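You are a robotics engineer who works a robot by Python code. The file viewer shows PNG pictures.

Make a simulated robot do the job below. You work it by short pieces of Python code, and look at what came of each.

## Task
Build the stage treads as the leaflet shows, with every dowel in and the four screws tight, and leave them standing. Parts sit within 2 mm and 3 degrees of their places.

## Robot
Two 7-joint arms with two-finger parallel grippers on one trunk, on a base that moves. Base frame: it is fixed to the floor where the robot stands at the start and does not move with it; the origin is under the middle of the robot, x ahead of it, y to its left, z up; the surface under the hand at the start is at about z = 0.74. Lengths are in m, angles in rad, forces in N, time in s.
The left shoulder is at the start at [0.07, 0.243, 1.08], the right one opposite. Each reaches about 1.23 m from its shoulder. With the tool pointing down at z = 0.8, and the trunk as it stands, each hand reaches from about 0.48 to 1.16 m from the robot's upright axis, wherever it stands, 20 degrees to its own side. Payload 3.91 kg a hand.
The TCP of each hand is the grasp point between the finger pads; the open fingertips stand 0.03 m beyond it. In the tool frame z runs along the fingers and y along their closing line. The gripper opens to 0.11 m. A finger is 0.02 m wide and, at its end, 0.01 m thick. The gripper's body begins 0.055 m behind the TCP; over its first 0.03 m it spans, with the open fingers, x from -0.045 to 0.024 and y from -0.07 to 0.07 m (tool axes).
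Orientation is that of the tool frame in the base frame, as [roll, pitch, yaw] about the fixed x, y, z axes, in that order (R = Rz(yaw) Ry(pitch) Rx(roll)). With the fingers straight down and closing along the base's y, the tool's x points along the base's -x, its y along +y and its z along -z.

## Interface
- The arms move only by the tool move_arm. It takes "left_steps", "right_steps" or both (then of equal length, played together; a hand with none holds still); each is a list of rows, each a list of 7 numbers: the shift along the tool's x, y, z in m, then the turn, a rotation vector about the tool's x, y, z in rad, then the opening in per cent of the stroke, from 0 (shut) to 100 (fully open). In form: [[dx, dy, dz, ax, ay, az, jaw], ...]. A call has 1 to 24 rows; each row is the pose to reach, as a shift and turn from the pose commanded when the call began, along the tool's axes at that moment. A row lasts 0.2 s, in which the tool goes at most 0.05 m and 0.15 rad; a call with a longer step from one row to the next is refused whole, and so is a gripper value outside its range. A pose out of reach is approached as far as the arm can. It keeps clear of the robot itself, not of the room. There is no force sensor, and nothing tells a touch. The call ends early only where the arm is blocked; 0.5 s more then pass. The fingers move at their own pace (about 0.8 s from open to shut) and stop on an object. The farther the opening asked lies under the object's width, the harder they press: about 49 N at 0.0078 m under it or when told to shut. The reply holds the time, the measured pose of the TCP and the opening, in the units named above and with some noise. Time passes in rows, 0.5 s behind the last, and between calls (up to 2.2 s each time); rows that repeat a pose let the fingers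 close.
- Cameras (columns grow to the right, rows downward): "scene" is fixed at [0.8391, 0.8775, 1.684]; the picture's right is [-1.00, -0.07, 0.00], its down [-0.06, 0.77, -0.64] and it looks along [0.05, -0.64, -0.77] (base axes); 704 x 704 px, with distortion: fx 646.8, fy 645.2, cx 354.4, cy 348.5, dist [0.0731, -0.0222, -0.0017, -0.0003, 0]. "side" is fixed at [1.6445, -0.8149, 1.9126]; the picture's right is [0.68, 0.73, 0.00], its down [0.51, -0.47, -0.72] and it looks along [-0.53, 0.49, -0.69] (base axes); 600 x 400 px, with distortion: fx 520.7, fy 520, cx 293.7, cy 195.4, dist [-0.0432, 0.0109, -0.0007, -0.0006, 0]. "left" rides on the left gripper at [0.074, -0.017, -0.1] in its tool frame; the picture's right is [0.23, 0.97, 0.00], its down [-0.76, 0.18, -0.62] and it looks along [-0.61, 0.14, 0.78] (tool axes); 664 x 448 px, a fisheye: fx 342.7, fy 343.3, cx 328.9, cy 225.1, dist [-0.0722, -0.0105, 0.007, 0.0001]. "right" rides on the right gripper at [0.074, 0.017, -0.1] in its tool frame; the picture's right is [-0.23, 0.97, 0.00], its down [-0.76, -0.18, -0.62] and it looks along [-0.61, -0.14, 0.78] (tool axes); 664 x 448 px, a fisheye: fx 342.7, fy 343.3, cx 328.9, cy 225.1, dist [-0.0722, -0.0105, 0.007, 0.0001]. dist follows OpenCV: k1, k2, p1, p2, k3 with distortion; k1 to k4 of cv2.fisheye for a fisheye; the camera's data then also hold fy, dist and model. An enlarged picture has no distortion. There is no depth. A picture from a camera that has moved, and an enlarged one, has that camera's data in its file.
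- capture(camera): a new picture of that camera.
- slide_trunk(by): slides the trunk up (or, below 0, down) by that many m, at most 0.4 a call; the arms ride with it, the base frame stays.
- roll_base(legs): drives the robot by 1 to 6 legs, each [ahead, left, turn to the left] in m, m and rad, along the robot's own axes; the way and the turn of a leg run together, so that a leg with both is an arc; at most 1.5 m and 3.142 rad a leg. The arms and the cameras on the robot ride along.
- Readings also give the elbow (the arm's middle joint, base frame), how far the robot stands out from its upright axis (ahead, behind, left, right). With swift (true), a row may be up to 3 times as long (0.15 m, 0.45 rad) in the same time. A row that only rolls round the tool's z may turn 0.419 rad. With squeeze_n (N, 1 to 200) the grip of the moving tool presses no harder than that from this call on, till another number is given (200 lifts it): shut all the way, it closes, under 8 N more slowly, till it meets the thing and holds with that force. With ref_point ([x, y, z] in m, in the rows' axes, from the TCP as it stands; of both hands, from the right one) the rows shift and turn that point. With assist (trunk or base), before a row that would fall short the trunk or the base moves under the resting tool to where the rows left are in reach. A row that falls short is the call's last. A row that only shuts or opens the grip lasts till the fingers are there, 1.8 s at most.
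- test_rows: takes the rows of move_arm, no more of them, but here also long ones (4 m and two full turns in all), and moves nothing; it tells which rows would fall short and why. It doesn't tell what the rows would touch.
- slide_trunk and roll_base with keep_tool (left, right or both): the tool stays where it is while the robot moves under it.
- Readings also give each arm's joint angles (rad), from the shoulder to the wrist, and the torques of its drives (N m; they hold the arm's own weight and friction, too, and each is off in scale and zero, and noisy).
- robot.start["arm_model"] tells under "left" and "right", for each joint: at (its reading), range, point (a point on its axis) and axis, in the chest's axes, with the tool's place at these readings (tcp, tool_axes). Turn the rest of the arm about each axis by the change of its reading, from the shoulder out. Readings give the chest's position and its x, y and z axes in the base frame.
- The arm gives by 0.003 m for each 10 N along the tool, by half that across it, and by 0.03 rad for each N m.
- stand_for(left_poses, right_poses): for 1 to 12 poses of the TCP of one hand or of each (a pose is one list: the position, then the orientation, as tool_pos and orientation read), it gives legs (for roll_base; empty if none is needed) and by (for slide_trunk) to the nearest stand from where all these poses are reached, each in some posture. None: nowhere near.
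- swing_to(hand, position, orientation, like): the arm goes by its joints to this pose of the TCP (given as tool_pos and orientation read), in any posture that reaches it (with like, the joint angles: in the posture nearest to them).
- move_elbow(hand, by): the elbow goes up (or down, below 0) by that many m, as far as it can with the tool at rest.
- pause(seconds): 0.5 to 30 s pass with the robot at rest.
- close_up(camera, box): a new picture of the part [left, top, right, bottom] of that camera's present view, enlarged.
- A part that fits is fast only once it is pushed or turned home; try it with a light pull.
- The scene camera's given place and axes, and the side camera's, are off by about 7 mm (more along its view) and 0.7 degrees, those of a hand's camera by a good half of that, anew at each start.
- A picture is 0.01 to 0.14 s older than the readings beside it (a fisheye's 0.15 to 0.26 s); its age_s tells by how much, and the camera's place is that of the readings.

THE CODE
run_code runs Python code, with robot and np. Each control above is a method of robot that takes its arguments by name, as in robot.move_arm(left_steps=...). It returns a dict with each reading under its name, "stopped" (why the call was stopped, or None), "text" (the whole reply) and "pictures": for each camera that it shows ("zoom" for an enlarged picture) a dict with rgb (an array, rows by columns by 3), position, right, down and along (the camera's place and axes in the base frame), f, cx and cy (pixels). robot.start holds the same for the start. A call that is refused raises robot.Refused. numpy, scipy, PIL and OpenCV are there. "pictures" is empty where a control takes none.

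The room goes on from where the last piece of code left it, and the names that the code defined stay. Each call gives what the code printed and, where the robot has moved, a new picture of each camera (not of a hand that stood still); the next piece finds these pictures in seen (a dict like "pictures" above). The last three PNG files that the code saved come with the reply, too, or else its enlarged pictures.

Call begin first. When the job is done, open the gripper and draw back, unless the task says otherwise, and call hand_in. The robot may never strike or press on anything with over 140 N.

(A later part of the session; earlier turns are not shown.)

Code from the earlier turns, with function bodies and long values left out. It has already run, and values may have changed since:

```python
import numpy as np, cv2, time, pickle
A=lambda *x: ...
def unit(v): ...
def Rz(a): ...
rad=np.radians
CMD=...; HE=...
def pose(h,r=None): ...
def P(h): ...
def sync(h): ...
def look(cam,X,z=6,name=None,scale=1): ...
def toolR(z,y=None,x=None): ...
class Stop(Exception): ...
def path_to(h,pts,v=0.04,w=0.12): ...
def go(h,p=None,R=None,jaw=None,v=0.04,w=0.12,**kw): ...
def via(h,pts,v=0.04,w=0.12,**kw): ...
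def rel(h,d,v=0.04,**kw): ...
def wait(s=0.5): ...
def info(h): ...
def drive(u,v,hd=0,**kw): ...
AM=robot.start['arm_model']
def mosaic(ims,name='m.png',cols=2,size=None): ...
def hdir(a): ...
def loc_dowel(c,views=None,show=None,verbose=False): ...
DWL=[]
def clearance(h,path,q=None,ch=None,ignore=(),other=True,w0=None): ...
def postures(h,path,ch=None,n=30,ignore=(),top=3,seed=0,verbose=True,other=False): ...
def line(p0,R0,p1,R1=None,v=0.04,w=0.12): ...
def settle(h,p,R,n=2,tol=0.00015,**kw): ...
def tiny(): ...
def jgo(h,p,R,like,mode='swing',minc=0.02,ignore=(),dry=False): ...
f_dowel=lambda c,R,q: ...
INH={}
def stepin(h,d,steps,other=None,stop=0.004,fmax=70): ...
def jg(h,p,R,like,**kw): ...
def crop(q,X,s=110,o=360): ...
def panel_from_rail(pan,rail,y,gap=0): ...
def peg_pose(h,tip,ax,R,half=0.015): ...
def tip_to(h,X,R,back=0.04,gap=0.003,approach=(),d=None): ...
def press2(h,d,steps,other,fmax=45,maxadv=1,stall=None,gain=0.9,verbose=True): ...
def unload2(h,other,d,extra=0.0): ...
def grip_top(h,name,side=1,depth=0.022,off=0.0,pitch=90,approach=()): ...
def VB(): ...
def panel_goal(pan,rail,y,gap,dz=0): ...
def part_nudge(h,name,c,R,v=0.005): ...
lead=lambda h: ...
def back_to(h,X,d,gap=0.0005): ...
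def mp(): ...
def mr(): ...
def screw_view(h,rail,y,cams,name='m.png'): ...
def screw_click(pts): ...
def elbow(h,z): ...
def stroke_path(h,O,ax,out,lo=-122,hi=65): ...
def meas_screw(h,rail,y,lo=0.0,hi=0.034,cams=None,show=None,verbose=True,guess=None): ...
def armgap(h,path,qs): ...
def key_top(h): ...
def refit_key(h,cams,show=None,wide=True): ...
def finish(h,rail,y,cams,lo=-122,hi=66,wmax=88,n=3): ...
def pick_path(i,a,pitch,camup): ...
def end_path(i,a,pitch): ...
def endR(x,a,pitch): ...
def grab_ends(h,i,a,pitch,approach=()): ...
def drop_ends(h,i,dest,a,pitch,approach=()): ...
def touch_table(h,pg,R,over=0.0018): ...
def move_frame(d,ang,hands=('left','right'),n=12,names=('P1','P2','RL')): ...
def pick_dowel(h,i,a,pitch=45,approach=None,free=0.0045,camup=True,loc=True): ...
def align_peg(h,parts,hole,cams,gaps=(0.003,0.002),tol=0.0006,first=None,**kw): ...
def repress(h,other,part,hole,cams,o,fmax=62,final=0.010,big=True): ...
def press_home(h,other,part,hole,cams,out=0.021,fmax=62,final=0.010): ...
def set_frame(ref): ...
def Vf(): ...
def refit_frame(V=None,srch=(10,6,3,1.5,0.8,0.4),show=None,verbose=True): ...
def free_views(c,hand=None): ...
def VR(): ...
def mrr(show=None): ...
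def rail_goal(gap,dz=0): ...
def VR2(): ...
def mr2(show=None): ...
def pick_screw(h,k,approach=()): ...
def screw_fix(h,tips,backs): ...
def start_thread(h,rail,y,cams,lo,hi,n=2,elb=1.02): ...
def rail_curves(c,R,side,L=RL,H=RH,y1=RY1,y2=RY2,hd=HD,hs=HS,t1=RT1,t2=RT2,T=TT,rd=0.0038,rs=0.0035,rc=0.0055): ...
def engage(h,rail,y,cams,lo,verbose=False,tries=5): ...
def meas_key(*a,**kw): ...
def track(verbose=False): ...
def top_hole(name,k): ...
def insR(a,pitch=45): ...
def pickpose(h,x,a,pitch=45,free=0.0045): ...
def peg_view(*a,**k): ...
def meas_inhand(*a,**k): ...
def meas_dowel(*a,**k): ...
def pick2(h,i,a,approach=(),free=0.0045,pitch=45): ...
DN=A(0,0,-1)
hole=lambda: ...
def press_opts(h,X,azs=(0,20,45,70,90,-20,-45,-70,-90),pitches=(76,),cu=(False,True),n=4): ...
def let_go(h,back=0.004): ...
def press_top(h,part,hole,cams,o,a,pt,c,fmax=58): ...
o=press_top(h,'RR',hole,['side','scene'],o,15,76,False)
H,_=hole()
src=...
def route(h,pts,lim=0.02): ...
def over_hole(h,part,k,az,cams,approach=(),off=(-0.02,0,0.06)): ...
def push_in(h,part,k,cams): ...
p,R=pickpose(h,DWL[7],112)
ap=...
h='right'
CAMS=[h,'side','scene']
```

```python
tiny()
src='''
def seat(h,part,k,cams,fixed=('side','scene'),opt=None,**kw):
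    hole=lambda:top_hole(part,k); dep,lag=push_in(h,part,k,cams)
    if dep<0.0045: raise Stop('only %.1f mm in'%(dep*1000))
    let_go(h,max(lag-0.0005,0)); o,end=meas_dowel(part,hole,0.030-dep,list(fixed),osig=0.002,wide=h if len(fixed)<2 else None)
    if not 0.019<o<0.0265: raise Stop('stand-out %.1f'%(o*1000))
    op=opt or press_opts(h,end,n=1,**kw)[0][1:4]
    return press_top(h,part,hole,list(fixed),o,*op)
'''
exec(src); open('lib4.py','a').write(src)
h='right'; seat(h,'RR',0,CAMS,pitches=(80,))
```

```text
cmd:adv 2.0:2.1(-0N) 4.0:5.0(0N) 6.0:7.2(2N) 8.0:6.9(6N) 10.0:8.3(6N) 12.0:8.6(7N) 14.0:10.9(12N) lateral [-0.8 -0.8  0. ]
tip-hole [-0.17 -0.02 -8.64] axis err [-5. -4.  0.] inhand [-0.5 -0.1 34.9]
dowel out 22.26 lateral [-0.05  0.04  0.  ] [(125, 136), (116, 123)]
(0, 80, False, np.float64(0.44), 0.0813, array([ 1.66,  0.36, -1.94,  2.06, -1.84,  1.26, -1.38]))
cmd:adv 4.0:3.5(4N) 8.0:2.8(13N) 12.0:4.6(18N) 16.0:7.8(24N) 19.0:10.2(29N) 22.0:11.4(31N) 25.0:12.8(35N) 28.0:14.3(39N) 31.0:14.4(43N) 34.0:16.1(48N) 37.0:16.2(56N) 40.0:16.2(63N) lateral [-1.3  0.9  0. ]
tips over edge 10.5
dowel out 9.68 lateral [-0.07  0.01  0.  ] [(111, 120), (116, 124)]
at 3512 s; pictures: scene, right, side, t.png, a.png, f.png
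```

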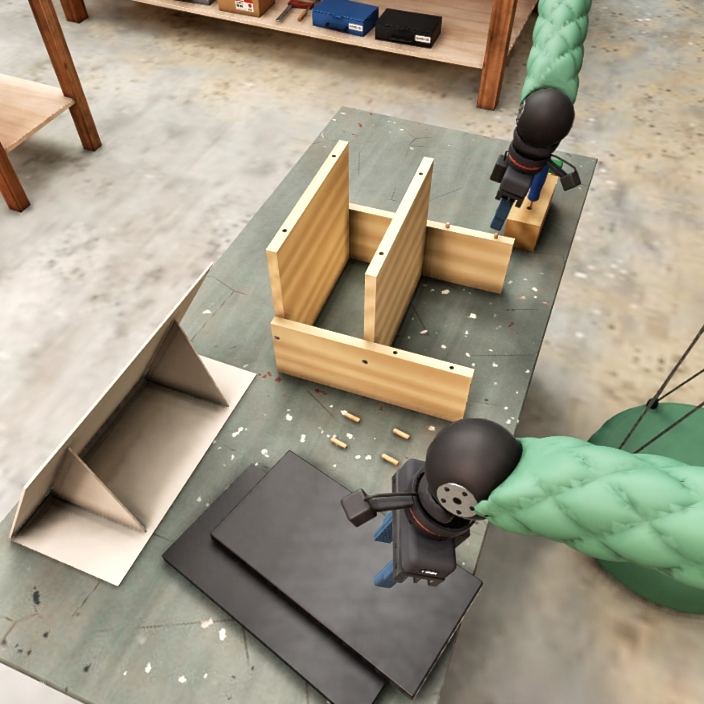

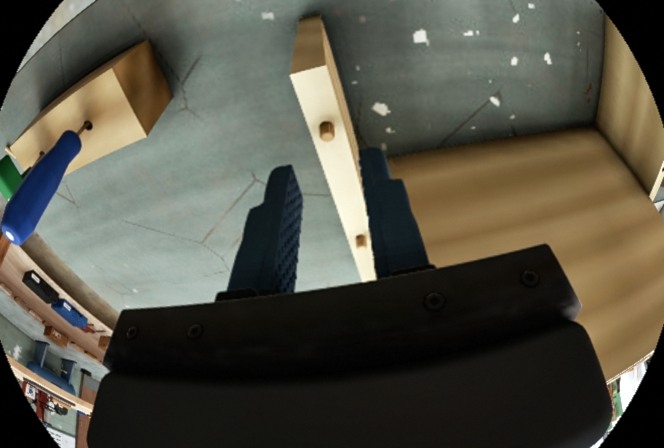

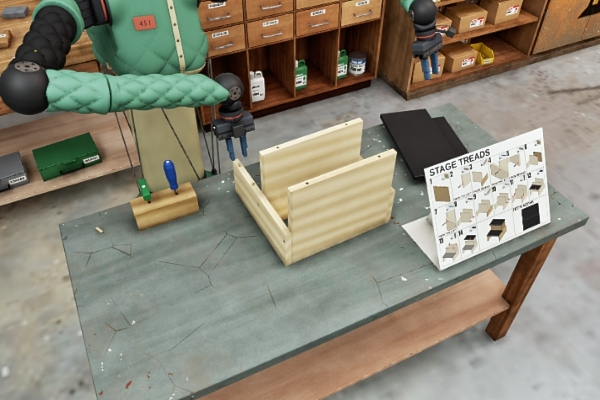

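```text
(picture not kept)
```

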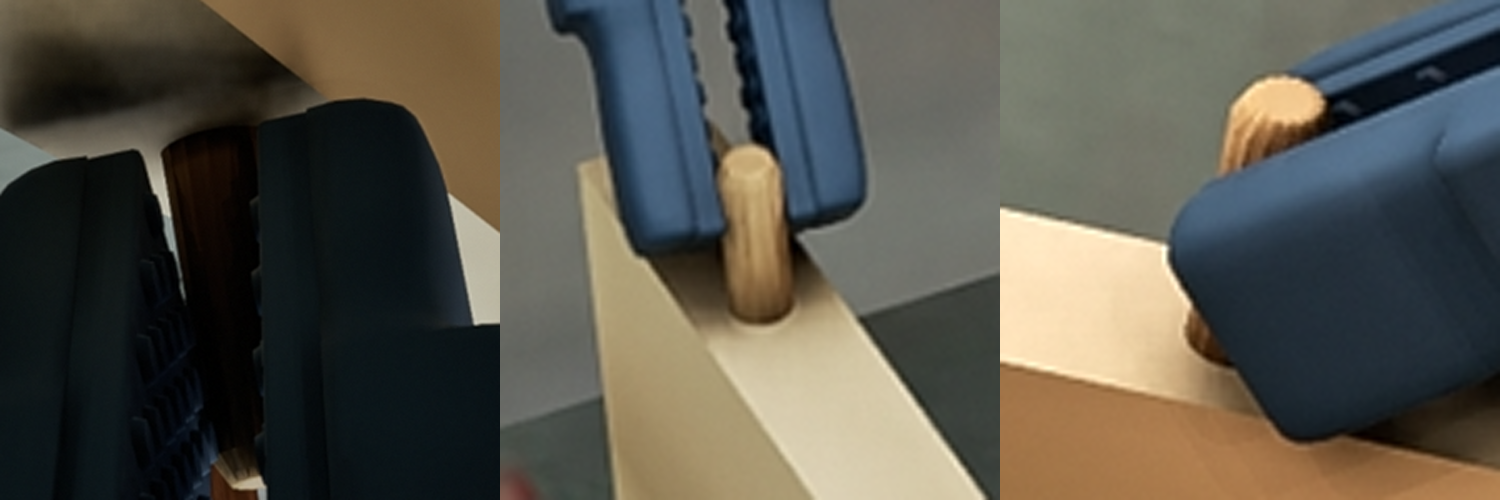

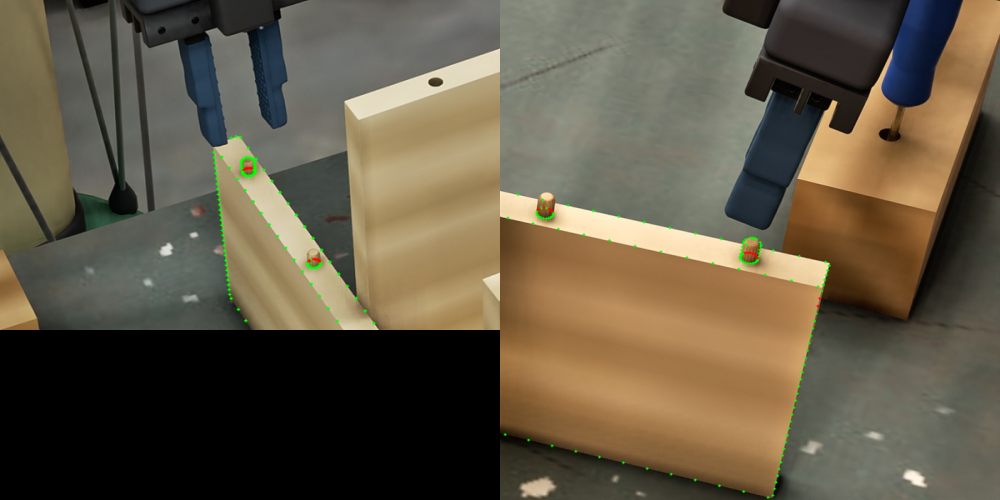

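```python
tiny()
via('right',[(P('right')+A(0.02,-0.02,0.13),None),(A(0.76,-0.2,1.06),None)]); wait(0.6); track(True)
h='left'
for i,angs in ((11,(22,202)),(9,(-11,169)),(2,(-10,170)),(1,(-10,170)),(0,(-8,172))):
    for a in angs:
        p,R=pickpose(h,DWL[i],a); path=[(p+A(0,0,0.1),R,18),(p+A(0,0,0.05),R,18),(p,R,18)]
        print('pick',i,a,{k:v for k,v in clearance(h,path,other=False)[0].items() if v[0]<0.02 and k[0]=='hand'}); postures(h,path,top=2,n=16)
for k in(0,1):
    for a in (10,-20,-45):
        H,_=top_hole('RL',k); R=insR(a); p=H+A(0,0,0.032)-hdir(rad(a))*0.024; path=[(p+A(0,0,0.08),R,8),(p,R,8)]
        print('ins',k,a,{k:v for k,v in clearance(h,path,other=False)[0].items() if v[0]<0.02 and k[0]=='hand'}); postures(h,path,top=2,n=16)
```

```text
frame moved [-0.4 -0.1] 0.8 u_mid,v_L [0.7883 0.4351] yaw 32.0 [(338, 368), (715, 776)]
pick 11 22 {}
 none
pick 11 202 {}
 1.34 [ 1.14  1.27 -1.47  1.72  1.97 -1.82  0.84] -> [ 1.05  1.21 -1.52  1.64  1.91 -1.71  0.77] marg 0.19 j6 j6 1.71 clr 0.094 self 0.29 jump 0.06
 1.31 [ 1.02  1.26 -1.32  1.72 -1.19  1.86 -2.29] -> [ 0.93  1.21 -1.37  1.64 -1.26  1.75 -2.36] marg 0.15 j6 j6 1.75 clr 0.094 self 0.29 jump 0.05
pick 9 -11 {}
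 1.53 [-0.03  0.38  0.47  2.1  -2.42  1.47 -0.33] -> [-0.11  0.31  0.46  2.01 -2.44  1.31 -0.43] marg 0.39 j4 j6 1.31 clr 0.092 self 0.10 jump 0.08
 1.43 [-0.2   1.6  -0.31  2.1   0.67 -0.47 -2.26] -> [-0.2   1.38 -0.33  2.01  0.6  -0.5  -2.4 ] marg 0.39 j4 j6 0.45 clr 0.114 self 0.28 jump 0.14
pick 9 169 {}
 1.12 [ 1.63  0.98 -2.11  1.48  1.86 -1.85  0.26] -> [ 1.51  0.93 -2.13  1.4   1.84 -1.73  0.23] marg 0.15 j6 j6 1.73 clr 0.037 self 0.30 jump 0.07
 1.10 [ 1.81  0.9  -2.42  1.48  2.   -1.71  0.2 ] -> [ 1.67  0.84 -2.42  1.4   1.99 -1.6   0.18] marg 0.15 j3 j6 1.60 clr 0.037 self 0.30 jump 0.08
pick 2 -10 {}
 1.58 [ 0.59  1.41 -0.95  1.93  0.88 -0.59 -2.53] -> [ 0.5   1.33 -0.98  1.85  0.7  -0.5  -2.43] marg 0.49 j7 j6 0.50 clr 0.099 self 0.28 jump 0.09
 1.57 [ 0.08  0.55  0.27  1.93 -2.41  1.33 -0.18] -> [ 0.    0.49  0.25  1.85 -2.44  1.18 -0.26] marg 0.43 j5 j6 1.18 clr 0.069 self 0.15 jump 0.08
pick 2 170 {}
 1.13 [ 1.69  0.77 -2.31  1.19  2.02 -1.8   0.09] -> [ 1.56  0.72 -2.31  1.1   2.01 -1.7   0.06] marg 0.21 j6 j6 1.70 clr 0.032 self 0.30 jump 0.08
 0.35 [ 1.43 -0.25  1.79  1.19  0.91  1.66  2.09] -> [ 1.33 -0.22  1.83  1.1   0.96  1.6   2.16] marg 0.13 j2 j6 1.60 clr -0.056 self 0.22 jump 0.07
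pick 1 -10 {('hand', 'RL'): (0.0097, 2)}
 1.46 [-0.05  0.39  0.37  2.17 -2.48  1.44 -0.21] -> [-0.14  0.32  0.35  2.08 -2.52  1.27 -0.3 ] marg 0.32 j4 j6 1.27 clr 0.067 self 0.10 jump 0.09
 1.42 [ 0.49  1.51 -0.96  2.17  0.59 -0.61 -2.2 ] -> [ 0.4   1.42 -1.01  2.08  0.36 -0.55 -2.07] marg 0.32 j4 j6 0.55 clr 0.067 self 0.28 jump 0.11
pick 1 170 {('hand', 'P2'): (-0.0015, 2), ('hand', 'RL'): (-0.0084, 1)}
 0.77 [ 1.6   0.95 -2.06  1.53  1.89 -1.85  0.36] -> [ 1.48  0.9  -2.08  1.45  1.86 -1.74  0.33] marg 0.15 j6 j6 1.74 clr -0.007 self 0.30 jump 0.06
 0.76 [ 1.59  0.95 -2.04  1.53 -1.26  1.86 -2.78] -> [ 1.47  0.9  -2.06  1.45 -1.29  1.74 -2.81] marg 0.15 j6 j6 1.74 clr -0.007 self 0.30 jump 0.06
pick 0 -8 {('hand', 'RL'): (0.0043, 2)}
 1.46 [ 0.62  1.35 -0.97  2.01  0.73 -0.71 -2.36] -> [ 0.52  1.28 -1.    1.93  0.55 -0.62 -2.27] marg 0.48 j4 j6 0.62 clr 0.040 self 0.28 jump 0.09
 1.43 [ 0.98  1.38 -1.38  2.01  0.69 -0.65 -2.26] -> [ 0.87  1.31 -1.41  1.93  0.48 -0.57 -2.11] marg 0.48 j4 j6 0.57 clr 0.040 self 0.28 jump 0.10
pick 0 172 {('hand', 'P1'): (-0.0014, 2), ('hand', 'RL'): (-0.009, 2)}
 0.82 [ 1.72  0.72 -2.35  1.24  2.11 -1.75  0.18] -> [ 1.59  0.67 -2.35  1.16  2.1  -1.66  0.16] marg 0.21 j3 j6 1.66 clr -0.006 self 0.30 jump 0.07
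 0.54 [ 1.65 -0.24  2.2   1.24  0.6   1.51  2.31] -> [ 1.54 -0.2   2.23  1.16  0.64  1.46  2.37] marg 0.15 j2 j6 1.46 clr -0.035 self 0.23 jump 0.06
ins 0 10 {}
 none
ins 0 -20 {}
 none
ins 0 -45 {}
 1.38 [-0.23  1.06  0.29  2.25  1.42 -1.15 -0.32] -> [-0.29  0.99  0.23  2.22  1.34 -1.08 -0.4 ] marg 0.24 j4 j6 1.08 clr 0.165 self 0.24 jump 0.09
 1.28 [ 1.42  1.64 -1.68  2.25  1.62 -0.6  -0.28] -> [ 1.35  1.6  -1.77  2.22  1.51 -0.46 -0.27] marg 0.24 j4 j6 0.46 clr 0.165 self 0.28 jump 0.14
ins 1 10 {}
 1.32 [ 0.39  1.19 -0.48  2.28  0.59 -1.33  1.04] -> [ 0.29  1.17 -0.53  2.25  0.46 -1.24  1.08] marg 0.21 j4 j6 1.24 clr 0.123 self 0.27 jump 0.14
 1.31 [ 1.08  1.36 -1.29  2.28  0.62 -1.18  1.27] -> [ 0.98  1.33 -1.35  2.25  0.46 -1.11  1.36] marg 0.21 j4 j6 1.11 clr 0.123 self 0.29 jump 0.16
ins 1 -20 {}
 1.42 [ 0.09  0.96  0.02  2.2   0.96 -1.23  0.19] -> [-0.02  0.91 -0.    2.17  0.88 -1.14  0.15] marg 0.29 j4 j6 1.14 clr 0.129 self 0.23 jump 0.11
 1.40 [ 0.38  1.39 -0.53  2.2   1.01 -0.83  0.49] -> [ 0.29  1.36 -0.57  2.17  0.87 -0.75  0.54] marg 0.29 j4 j6 0.75 clr 0.129 self 0.28 jump 0.14
ins 1 -45 {}
 1.57 [ 0.13  1.12 -0.06  2.07  1.44 -1.1  -0.33] -> [ 0.03  1.07 -0.08  2.04  1.37 -1.02 -0.39] marg 0.43 j4 j6 1.02 clr 0.148 self 0.25 jump 0.08
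 1.56 [ 0.46  1.42 -0.6   2.07  1.6  -0.76 -0.3 ] -> [ 0.39  1.39 -0.66  2.04  1.53 -0.66 -0.33] marg 0.43 j4 j6 0.66 clr 0.148 self 0.28 jump 0.09
at 3516 s; pictures: scene, right, side, t.png
```

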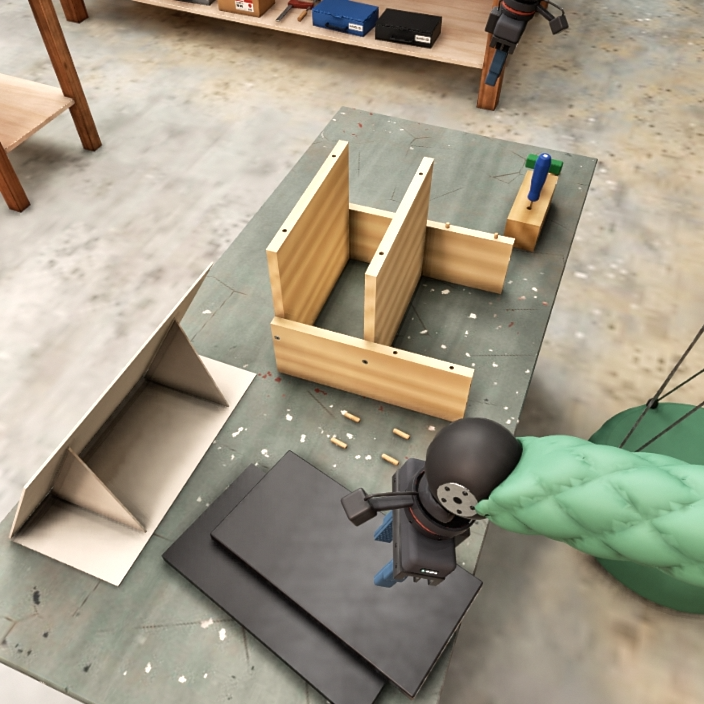

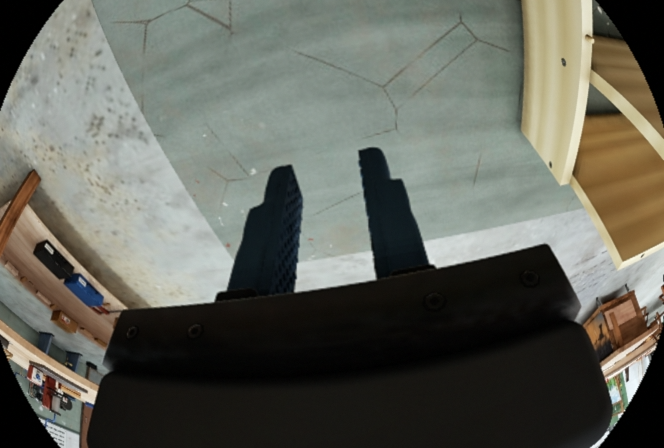

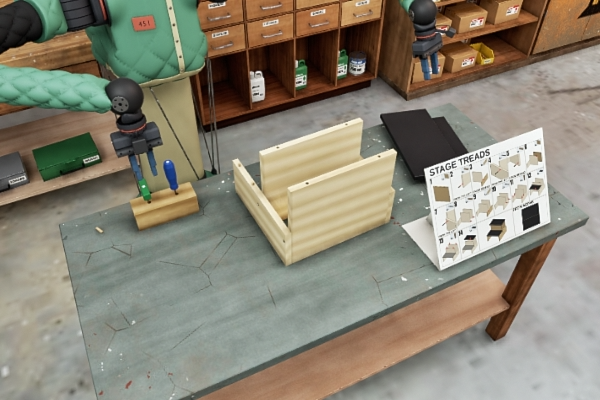

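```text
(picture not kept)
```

```python
tiny()
drive(-0.035,0.0)
h='left'
p,R=pickpose(h,DWL[2],-10); H,_=top_hole('RL',1); Ri=insR(-15); pi_=H+A(0,0,0.032)-hdir(rad(-15))*0.024
Rm=R@Rz(rad(90)); Rm2=R@Rz(rad(-90))
for nm,Rmid in(('+',Rm),('-',Rm2)):
    path=line(p+A(0,0,0.1),R,p)+line(p,R,p+A(-0.04,0,0.22))+line(p+A(-0.04,0,0.22),R,p+A(-0.05,-0.02,0.22),Rmid)+line(p+A(-0.05,-0.02,0.22),Rmid,pi_+A(-0.02,0,0.08),Ri)+line(pi_+A(-0.02,0,0.08),Ri,pi_)
    print(nm); postures(h,path,top=3,n=24)
info(h)
```

```text
base [-0.0404  0.0065 -0.0008]
+
 1.52 [ 0.69  1.22 -0.97  1.72 -2.2   0.63  0.45] -> [ 0.92  1.29 -1.2   2.01 -2.3   0.74 -2.46] marg 0.42 j4 j6 0.56 clr 0.099 self 0.28 jump 0.11
 1.46 [ 0.22  0.64  0.04  1.72 -2.39  1.16 -0.12] -> [ 0.44  1.14 -0.58  2.01 -2.29  0.92 -2.67] marg 0.33 j7 j6 0.92 clr 0.084 self 0.17 jump 0.10
 1.45 [ 1.24  1.27 -1.66  1.72 -2.23  0.48  0.67] -> [ 1.48  1.29 -1.84  2.01 -2.35  0.62 -2.28] marg 0.42 j4 j6 0.41 clr 0.099 self 0.29 jump 0.11
-
 1.41 [ 0.77  1.24 -1.08  1.72  0.94 -0.61 -2.66] -> [ 0.58  1.21 -0.78  2.01  0.85 -0.85  0.55] marg 0.33 j7 j6 0.53 clr 0.099 self 0.28 jump 0.13
 1.41 [ 1.    1.26 -1.37  1.72  0.93 -0.54 -2.56] -> [ 0.87  1.28 -1.14  2.01  0.84 -0.76  0.66] marg 0.36 j7 j6 0.46 clr 0.099 self 0.28 jump 0.13
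 1.40 [ 1.52  1.24 -2.02  1.72  0.85 -0.4  -2.32] -> [ 1.45  1.3  -1.81  2.01  0.8  -0.63  0.85] marg 0.42 j4 j6 0.34 clr 0.099 self 0.29 jump 0.13
left p [0.53   0.7974 1.0001] z [ 0.323  0.113 -0.94 ] x [0.883 0.321 0.342] w 39.8 err [0. 0. 0.] [0. 0. 0.] q [ 0.71  1.81 -0.96  1.86 -1.64  0.97  0.51] elb [-0.02  0.78  1.32]
at 3517 s; pictures: scene, right, left, side, t.png
```

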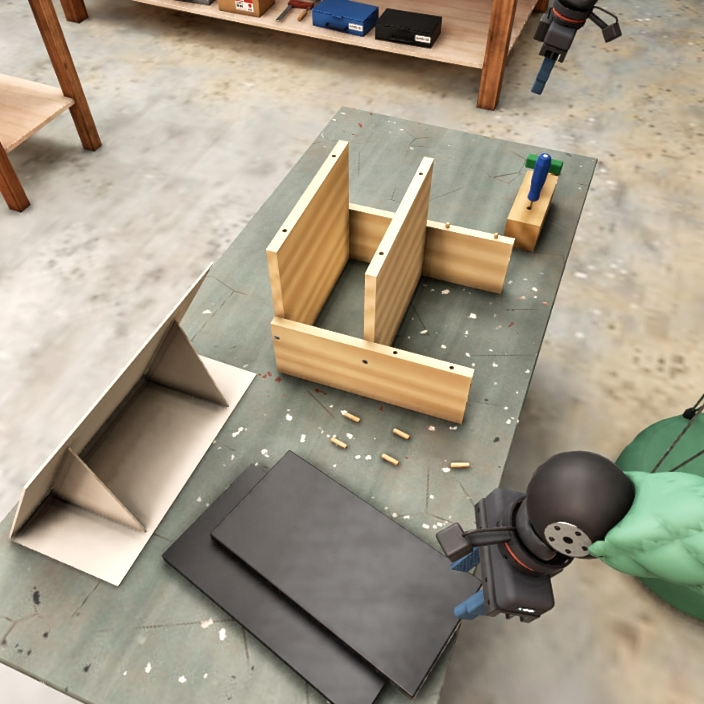

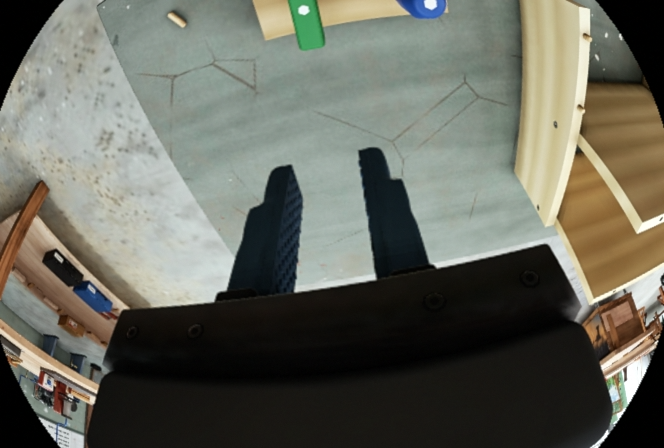

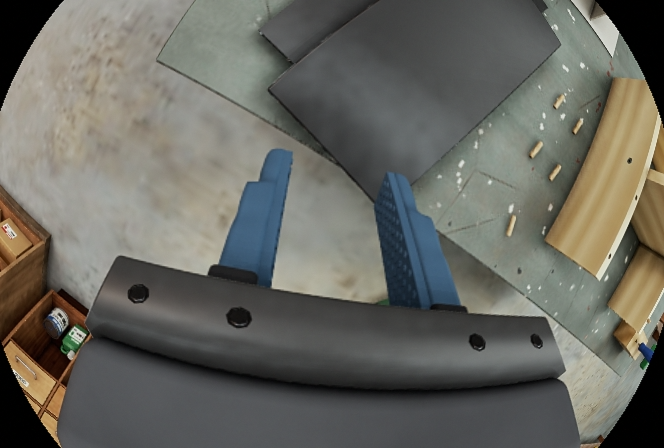

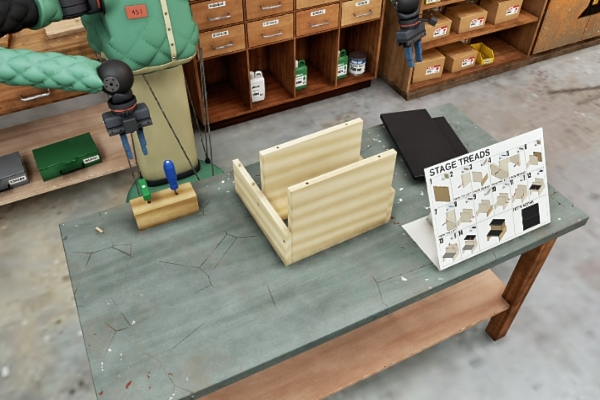

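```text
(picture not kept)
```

```python
tiny()
h='left'; wait(0.5)
for i in (9,11):
    V=free_views(DWL[i]); DWL[i]=loc_dowel(DWL[i],views=V); print(i,DWL[i])
p,R=pickpose(h,DWL[11],22); postures(h,[(p+A(0,0,0.12),R,18),(p+A(0,0,0.05),R,18),(p,R,18)],top=3,n=20)
ap=[(p+A(0.03,0.03,0.14),R,18),(p+A(0,0,0.07),R)]; route(h,ap)
```

```text
9 [ 0.7021  0.5434 -0.1834]
11 [0.5908 0.5115 0.3933]
 1.34 [ 0.1   1.36 -0.47  2.27  0.39 -1.2  -1.76] -> [ 0.01  1.25 -0.55  2.16  0.19 -1.11 -1.72] marg 0.22 j4 j6 1.11 clr 0.123 self 0.27 jump 0.12
 1.34 [ 0.5   1.44 -0.92  2.27  0.39 -1.16 -1.64] -> [ 0.39  1.35 -1.01  2.16  0.19 -1.08 -1.55] marg 0.22 j4 j6 1.08 clr 0.124 self 0.28 jump 0.13
 1.34 [ 1.1   1.47 -1.57  2.27  0.39 -1.13 -1.57] -> [ 0.98  1.38 -1.66  2.16  0.17 -1.06 -1.4 ] marg 0.22 j4 j6 1.06 clr 0.124 self 0.28 jump 0.13
route {('ik', 'fail'): (-1, 10)} [-0.01  1.31 -0.42  2.24 -2.81  1.17  1.37] marg 0.05 j6 0.89
at 3518 s; pictures: scene, side, t.png
```

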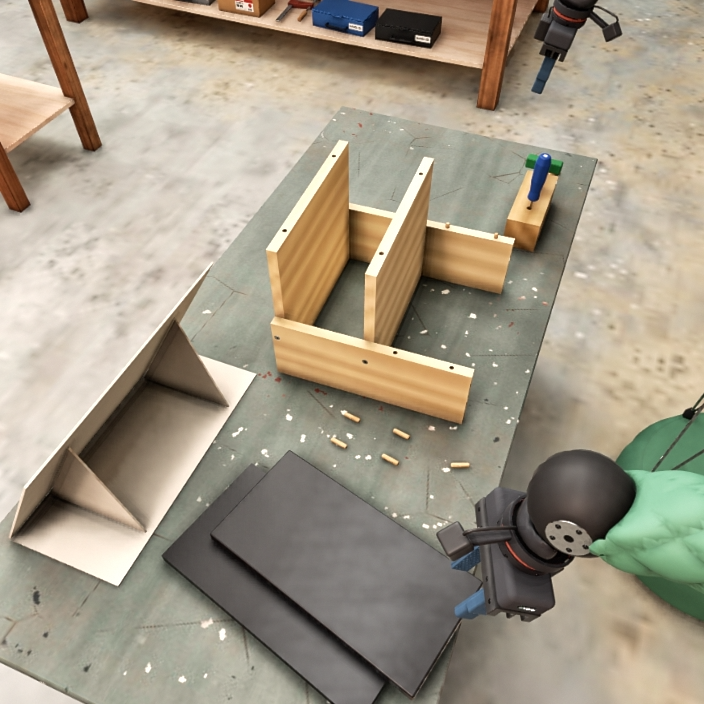

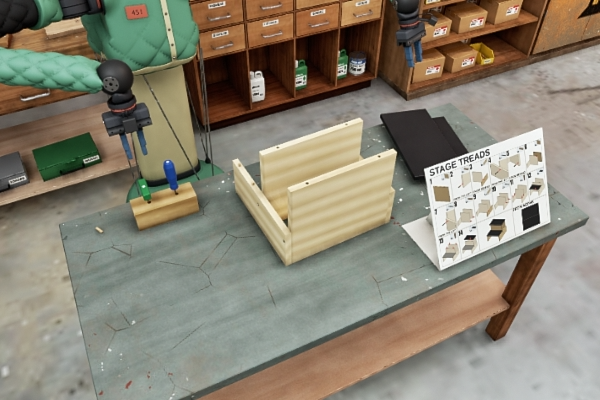

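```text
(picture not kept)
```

```python
tiny()
h='left'
p,R=pickpose(h,DWL[11],22); pf=A(0.66,0.66,1.0)
jgo(h,pf,R,[0.5,1.5,-0.92,2.1,0.5,-1.0,-1.8],dry=True)
jg(h,pf,R,[0.5,1.5,-0.92,2.1,0.5,-1.0,-1.8]); info(h)
ap=[(p+A(0.0,0.05,0.12),R,18),(p+A(0,0,0.07),R)]; route(h,ap)
pick2(h,11,22,ap); info(h)
```

```text
[ 0.63  1.56 -0.8   2.    0.79 -0.97 -2.03] 24 {}
posture differs [-0.53  2.47 -0.35  2.01  0.1  -0.4  -0.52] [ 0.63  1.56 -0.8   2.    0.79 -0.97 -2.03]
left p [0.6613 0.6607 1.0015] z [ 0.655  0.272 -0.705] x [0.65  0.275 0.709] w 39.8 err [1.3 0.7 1.5] [-2. -4.  4.] q [-0.53  2.47 -0.35  2.01  0.1  -0.4  -0.52] elb [0.27 0.6  1.57]
route {} [-0.91  2.4  -0.09  2.24  0.08 -0.92 -0.5 ] marg 0.11 j6 0.47
hand view [ 0.5 -1. ] 6.2
touch dz 1.8 lag 2.7 F 5 grip 6.2 6.2
(array([ 0.0011, -0.0008,  0.0349]), array([0.7088, 0.    , 0.7054]))
left p [0.569  0.4969 0.8075] z [ 0.618  0.339 -0.71 ] x [0.62  0.345 0.705] w 6.2 err [ 0.8 -1.6  1.9] [1. 6. 5.] q [-1.01  2.25  0.09  2.21  0.2  -1.02 -0.65] elb [0.34 0.66 1.38]
at 3537 s; pictures: scene, left, side, t.png
```

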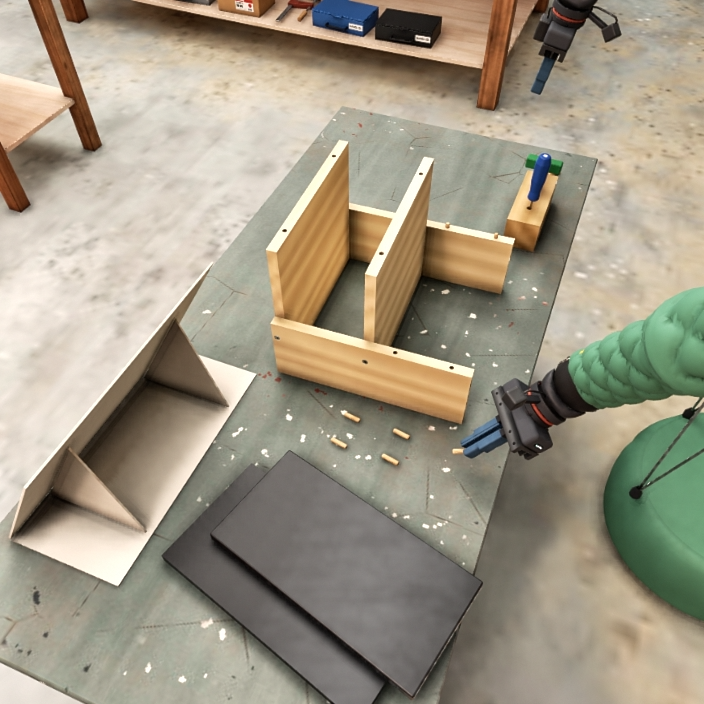

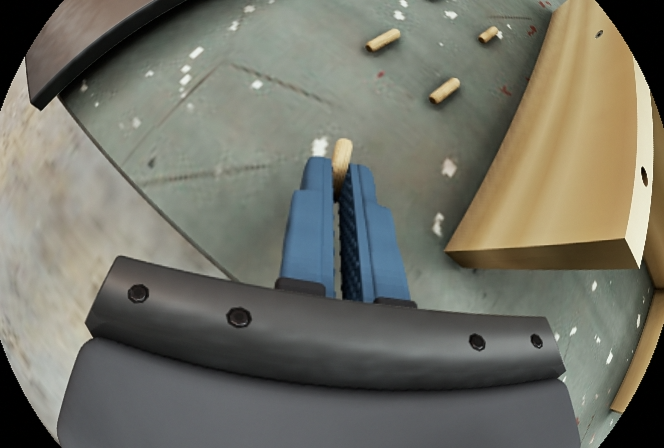

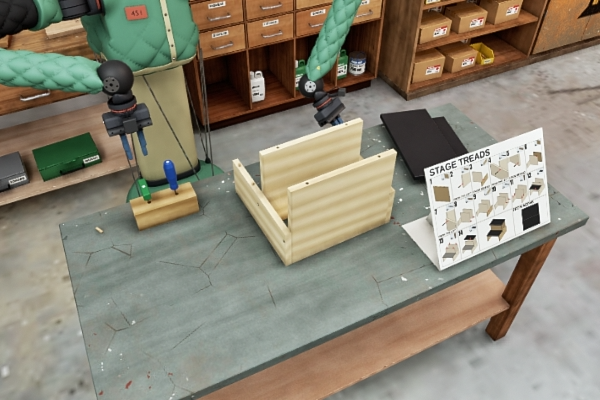

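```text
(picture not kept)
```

```python
tiny()
h='left'
meas_inhand(h,cams=[h,'scene'],show='f.png')
via(h,[(P(h)+A(0.0,0.06,0.06),None),(A(0.68,0.60,1.0),None)]); info(h)
elbow(h,1.2)
p0,R0=CMD[h][:2]; H,_=top_hole('RL',1); p1,R1=peg_pose(h,H+A(-0.02,0.03,0.06),DN,insR(-15))
for s in (90,-90): route(h,[(p0,R0@Rz(rad(s))),(p1+A(0,0.05,0.03),R1),(p1,R1)])
```

```text
inhand [ 1.78  0.32 35.88] [0.713 0.081 0.697] [(13, 16), (20, 24)]
left p [0.6815 0.5989 1.0034] z [ 0.621  0.339 -0.707] x [0.618 0.342 0.708] w 6.2 err [ 1.5 -1.1  3.4] [3. 2. 3.] q [-0.54  2.33 -0.11  2.05  0.6  -0.63 -1.01] elb [0.25 0.64 1.53]
left p [0.6815 0.5992 1.0033] z [ 0.622  0.338 -0.706] x [0.617 0.343 0.708] w 6.2 err [0. 0. 0.] [0. 0. 0.] q [-1.06  1.71  0.87  2.05  0.74 -1.09 -1.75] elb [0.13 0.78 1.25]
route {('ik', 'fail'): (-1, 33)} [-0.64  2.52 -0.16  2.05 -1.01 -0.32 -2.95] marg 0.05 j6 0.17
route {} [-1.1   1.77  0.83  2.06  1.07 -0.55  0.72] marg 0.05 j6 0.55
at 3544 s; pictures: scene, left, side, t.png, f.png
```

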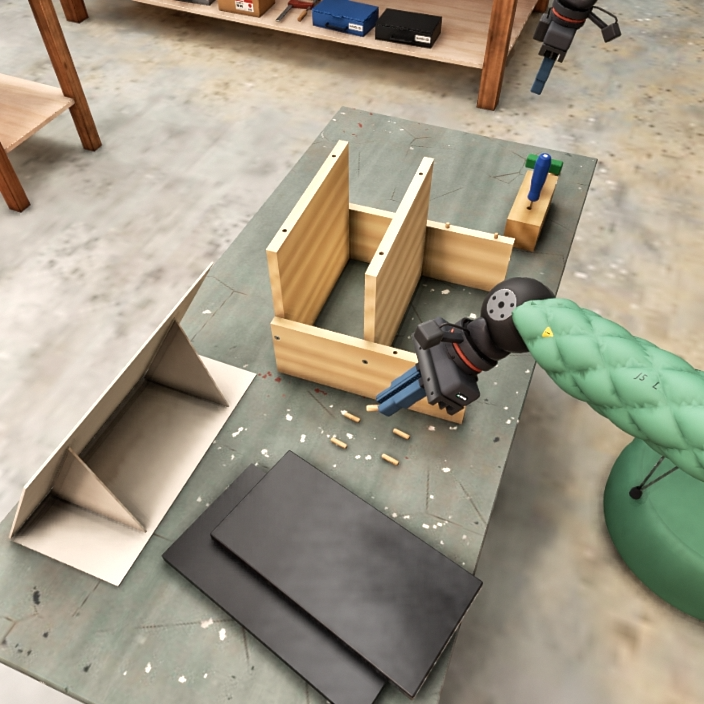

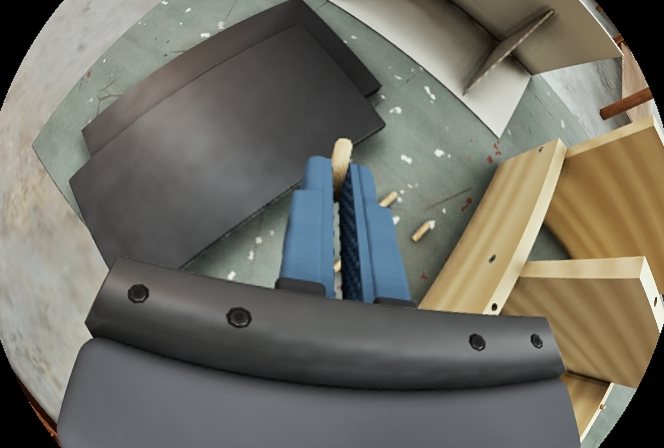

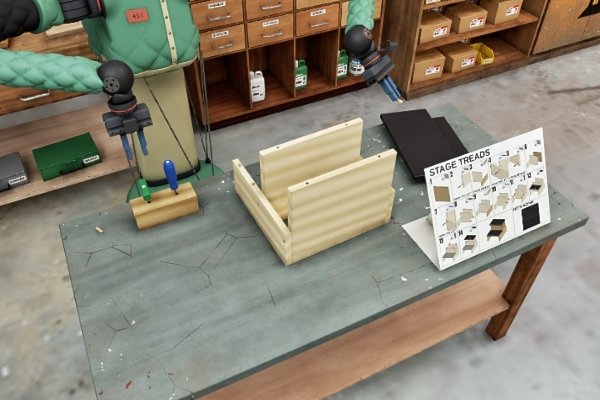

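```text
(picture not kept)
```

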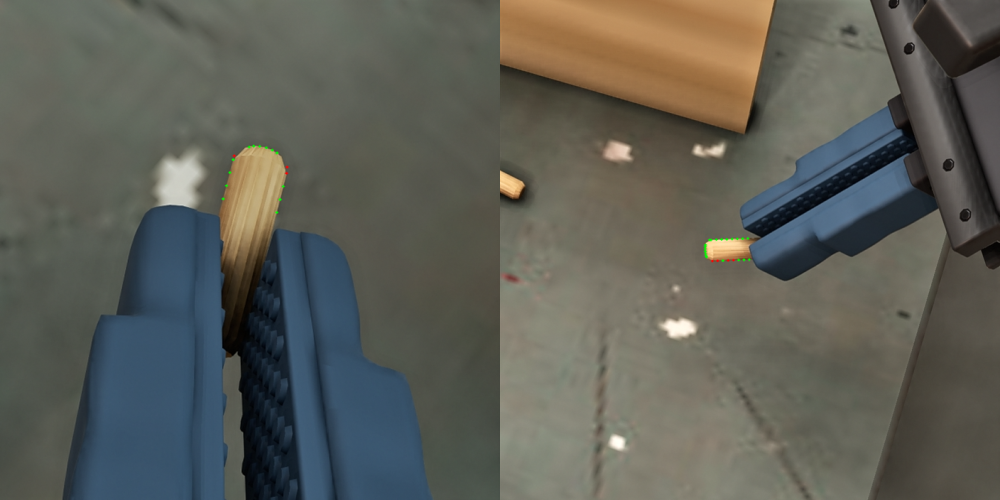

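```python
tiny()
h='left'
p0,R0=CMD[h][:2]
jgo(h,p0,R0,[0.7,1.45,-0.9,2.05,0.75,-1.05,-1.85],dry=True)
jgo(h,p0,R0,[0.7,1.45,-0.9,2.05,0.75,-1.05,-1.85],mode='swing'); info(h)
CAMS=[h,'scene']; H,_=top_hole('RL',1)
d=over_hole(h,'RL',1,-15,CAMS,[(p0,R0@Rz(rad(-90))),(H+A(-0.06,0.08,0.13),'R')],off=(-0.02,0.02,0.06))
```

```text
[ 0.78  1.43 -0.86  2.05  0.71 -1.22 -1.91] 7 {}
posture differs [-1.17  1.67  1.04  2.06  0.77 -1.1  -1.81] [ 0.78  1.43 -0.86  2.05  0.71 -1.22 -1.91]
left p [0.6784 0.6015 1.002 ] z [ 0.639  0.322 -0.698] x [0.609 0.343 0.715] w 6.2 err [-3.1  2.3 -1.3] [-11. -18. -14.] q [-1.17  1.67  1.04  2.06  0.77 -1.1  -1.81] elb [0.11 0.78 1.21]
route {} [-1.1   1.77  0.88  2.07  1.11 -0.6   0.71] marg 0.05 j6 0.60
inhand [ 1.9   0.77 35.52] [ 0.713 -0.015  0.701] [(11, 15), (4, 4)]
tip-hole [-0.44  0.55  8.63] axis err [-0.  2.  0.] inhand [ 1.9  0.7 35.5]
tip-hole [0.18 0.03 2.76] axis err [ 2. -5.  0.] inhand [ 1.9  0.7 35.5]
left p [0.7167 0.4291 0.9152] z [ 0.695 -0.172 -0.698] x [-0.671  0.193 -0.716] w 6.2 err [-2.4 -1.9 -0.2] [ 2. -2. -0.] q [-0.96  1.98  0.53  2.05  0.69 -0.48  1.17] elb [0.23 0.74 1.3 ]
at 3563 s; pictures: scene, left, side, f.png, a.png, m.png
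```

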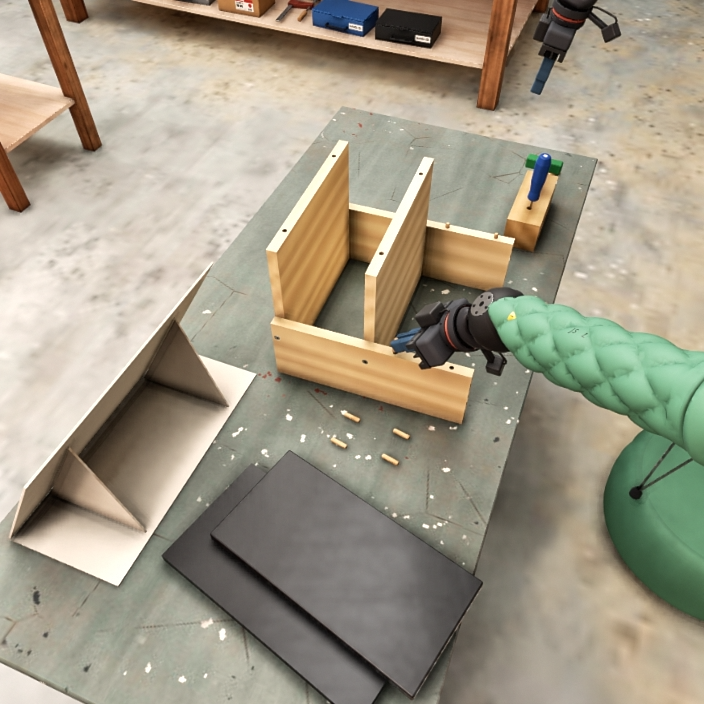

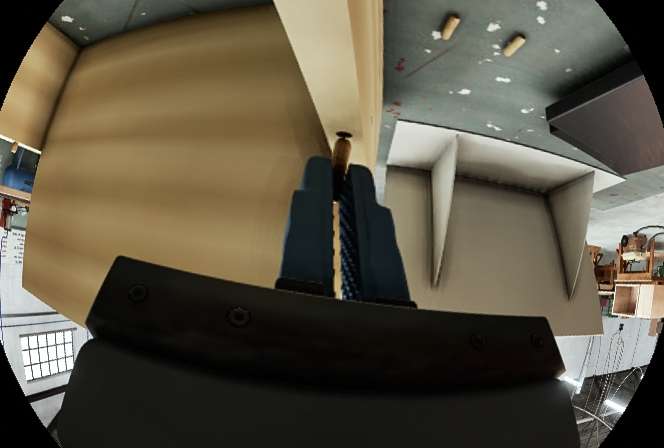

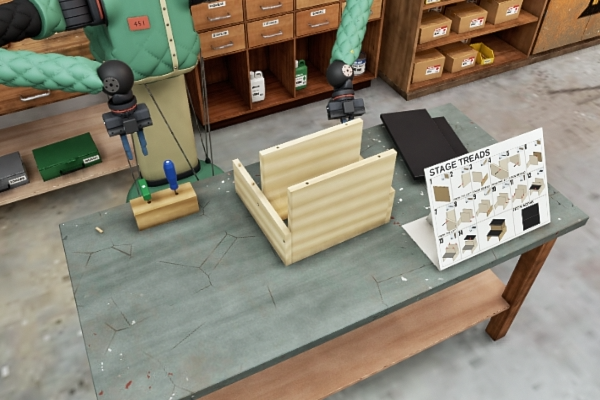

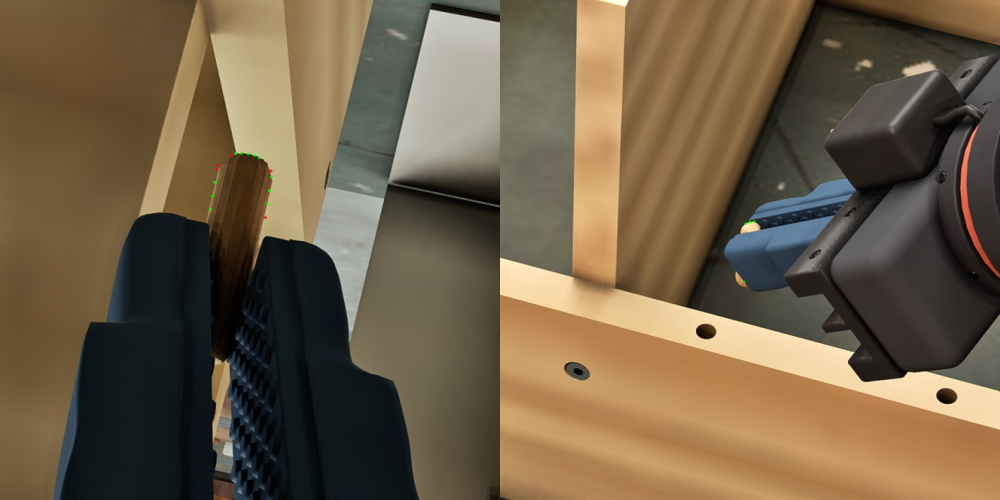

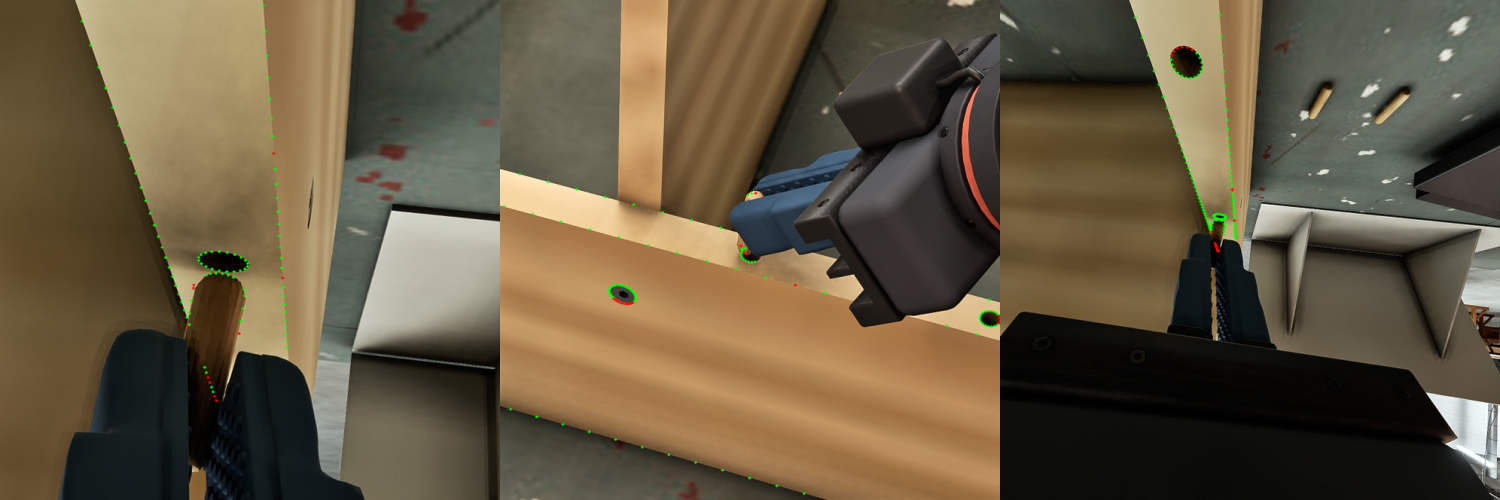

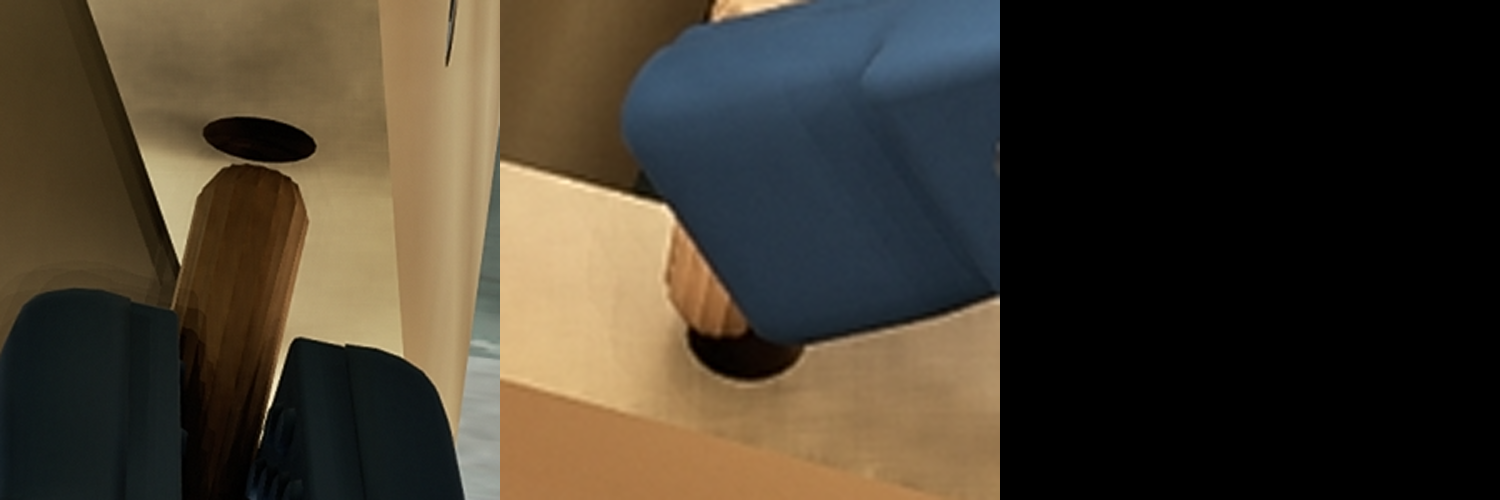

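```python
tiny()
h='left'; hole=lambda:top_hole('RL',1); H,_=hole()
rel(h,[0,0,0.02],v=0.015,safe=False)
INH[h]=(INH[h][0]+A(-0.0014,0,0.0014),unit(A(0.713,0.04,0.70)))
p1,R1=peg_pose(h,H+A(0,0,0.02),DN,insR(30)); route(h,[(p1,R1)]); go(h,p1,R1); info(h)
meas_inhand(h,cams=CAMS,show='f.png',yaws=(-0.03,0.03,0.08))
p,R=pose(h); mosaic([crop(look('scene',p+R@INH[h][0],6),p+R@INH[h][0],80,700),crop(look(h,p+R@INH[h][0],4.5),p+R@INH[h][0],200,700)],'m.png',2)
```

```text
route {} [-1.1   2.13  0.74  2.1   0.69 -1.17  1.92] marg 0.05 j6 0.60
left p [0.7146 0.4086 0.9317] z [ 0.636  0.33  -0.698] x [-0.593 -0.371 -0.715] w 6.2 err [-2.6 -3.3 -1. ] [ 1. -3. -6.] q [-0.97  2.22  0.54  2.11  0.68 -1.08  2.05] elb [0.33 0.67 1.36]
inhand [ 1.46  0.87 36.93] [ 0.705 -0.005  0.709] [(13, 16), (27, 28)]
at 3566 s; pictures: scene, left, side, t.png, f.png, m.png
```

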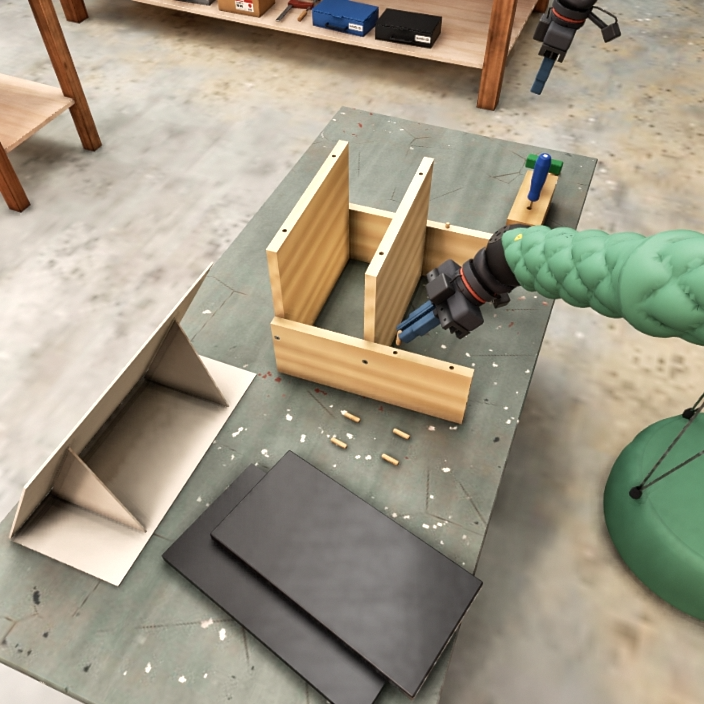

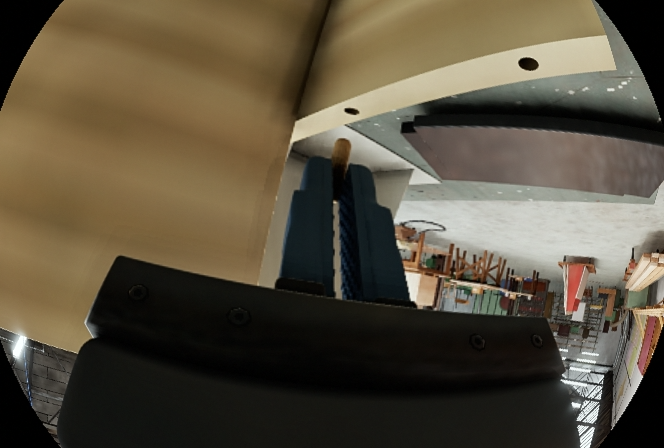

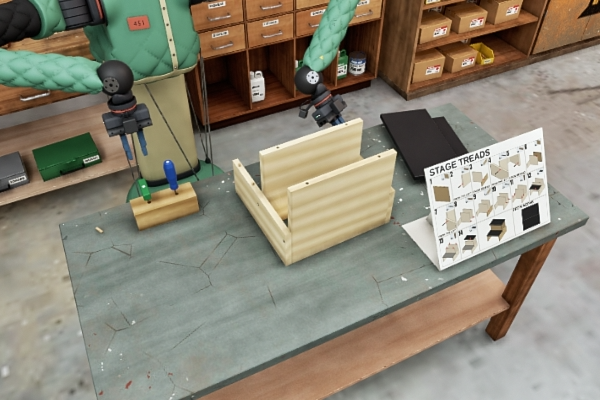

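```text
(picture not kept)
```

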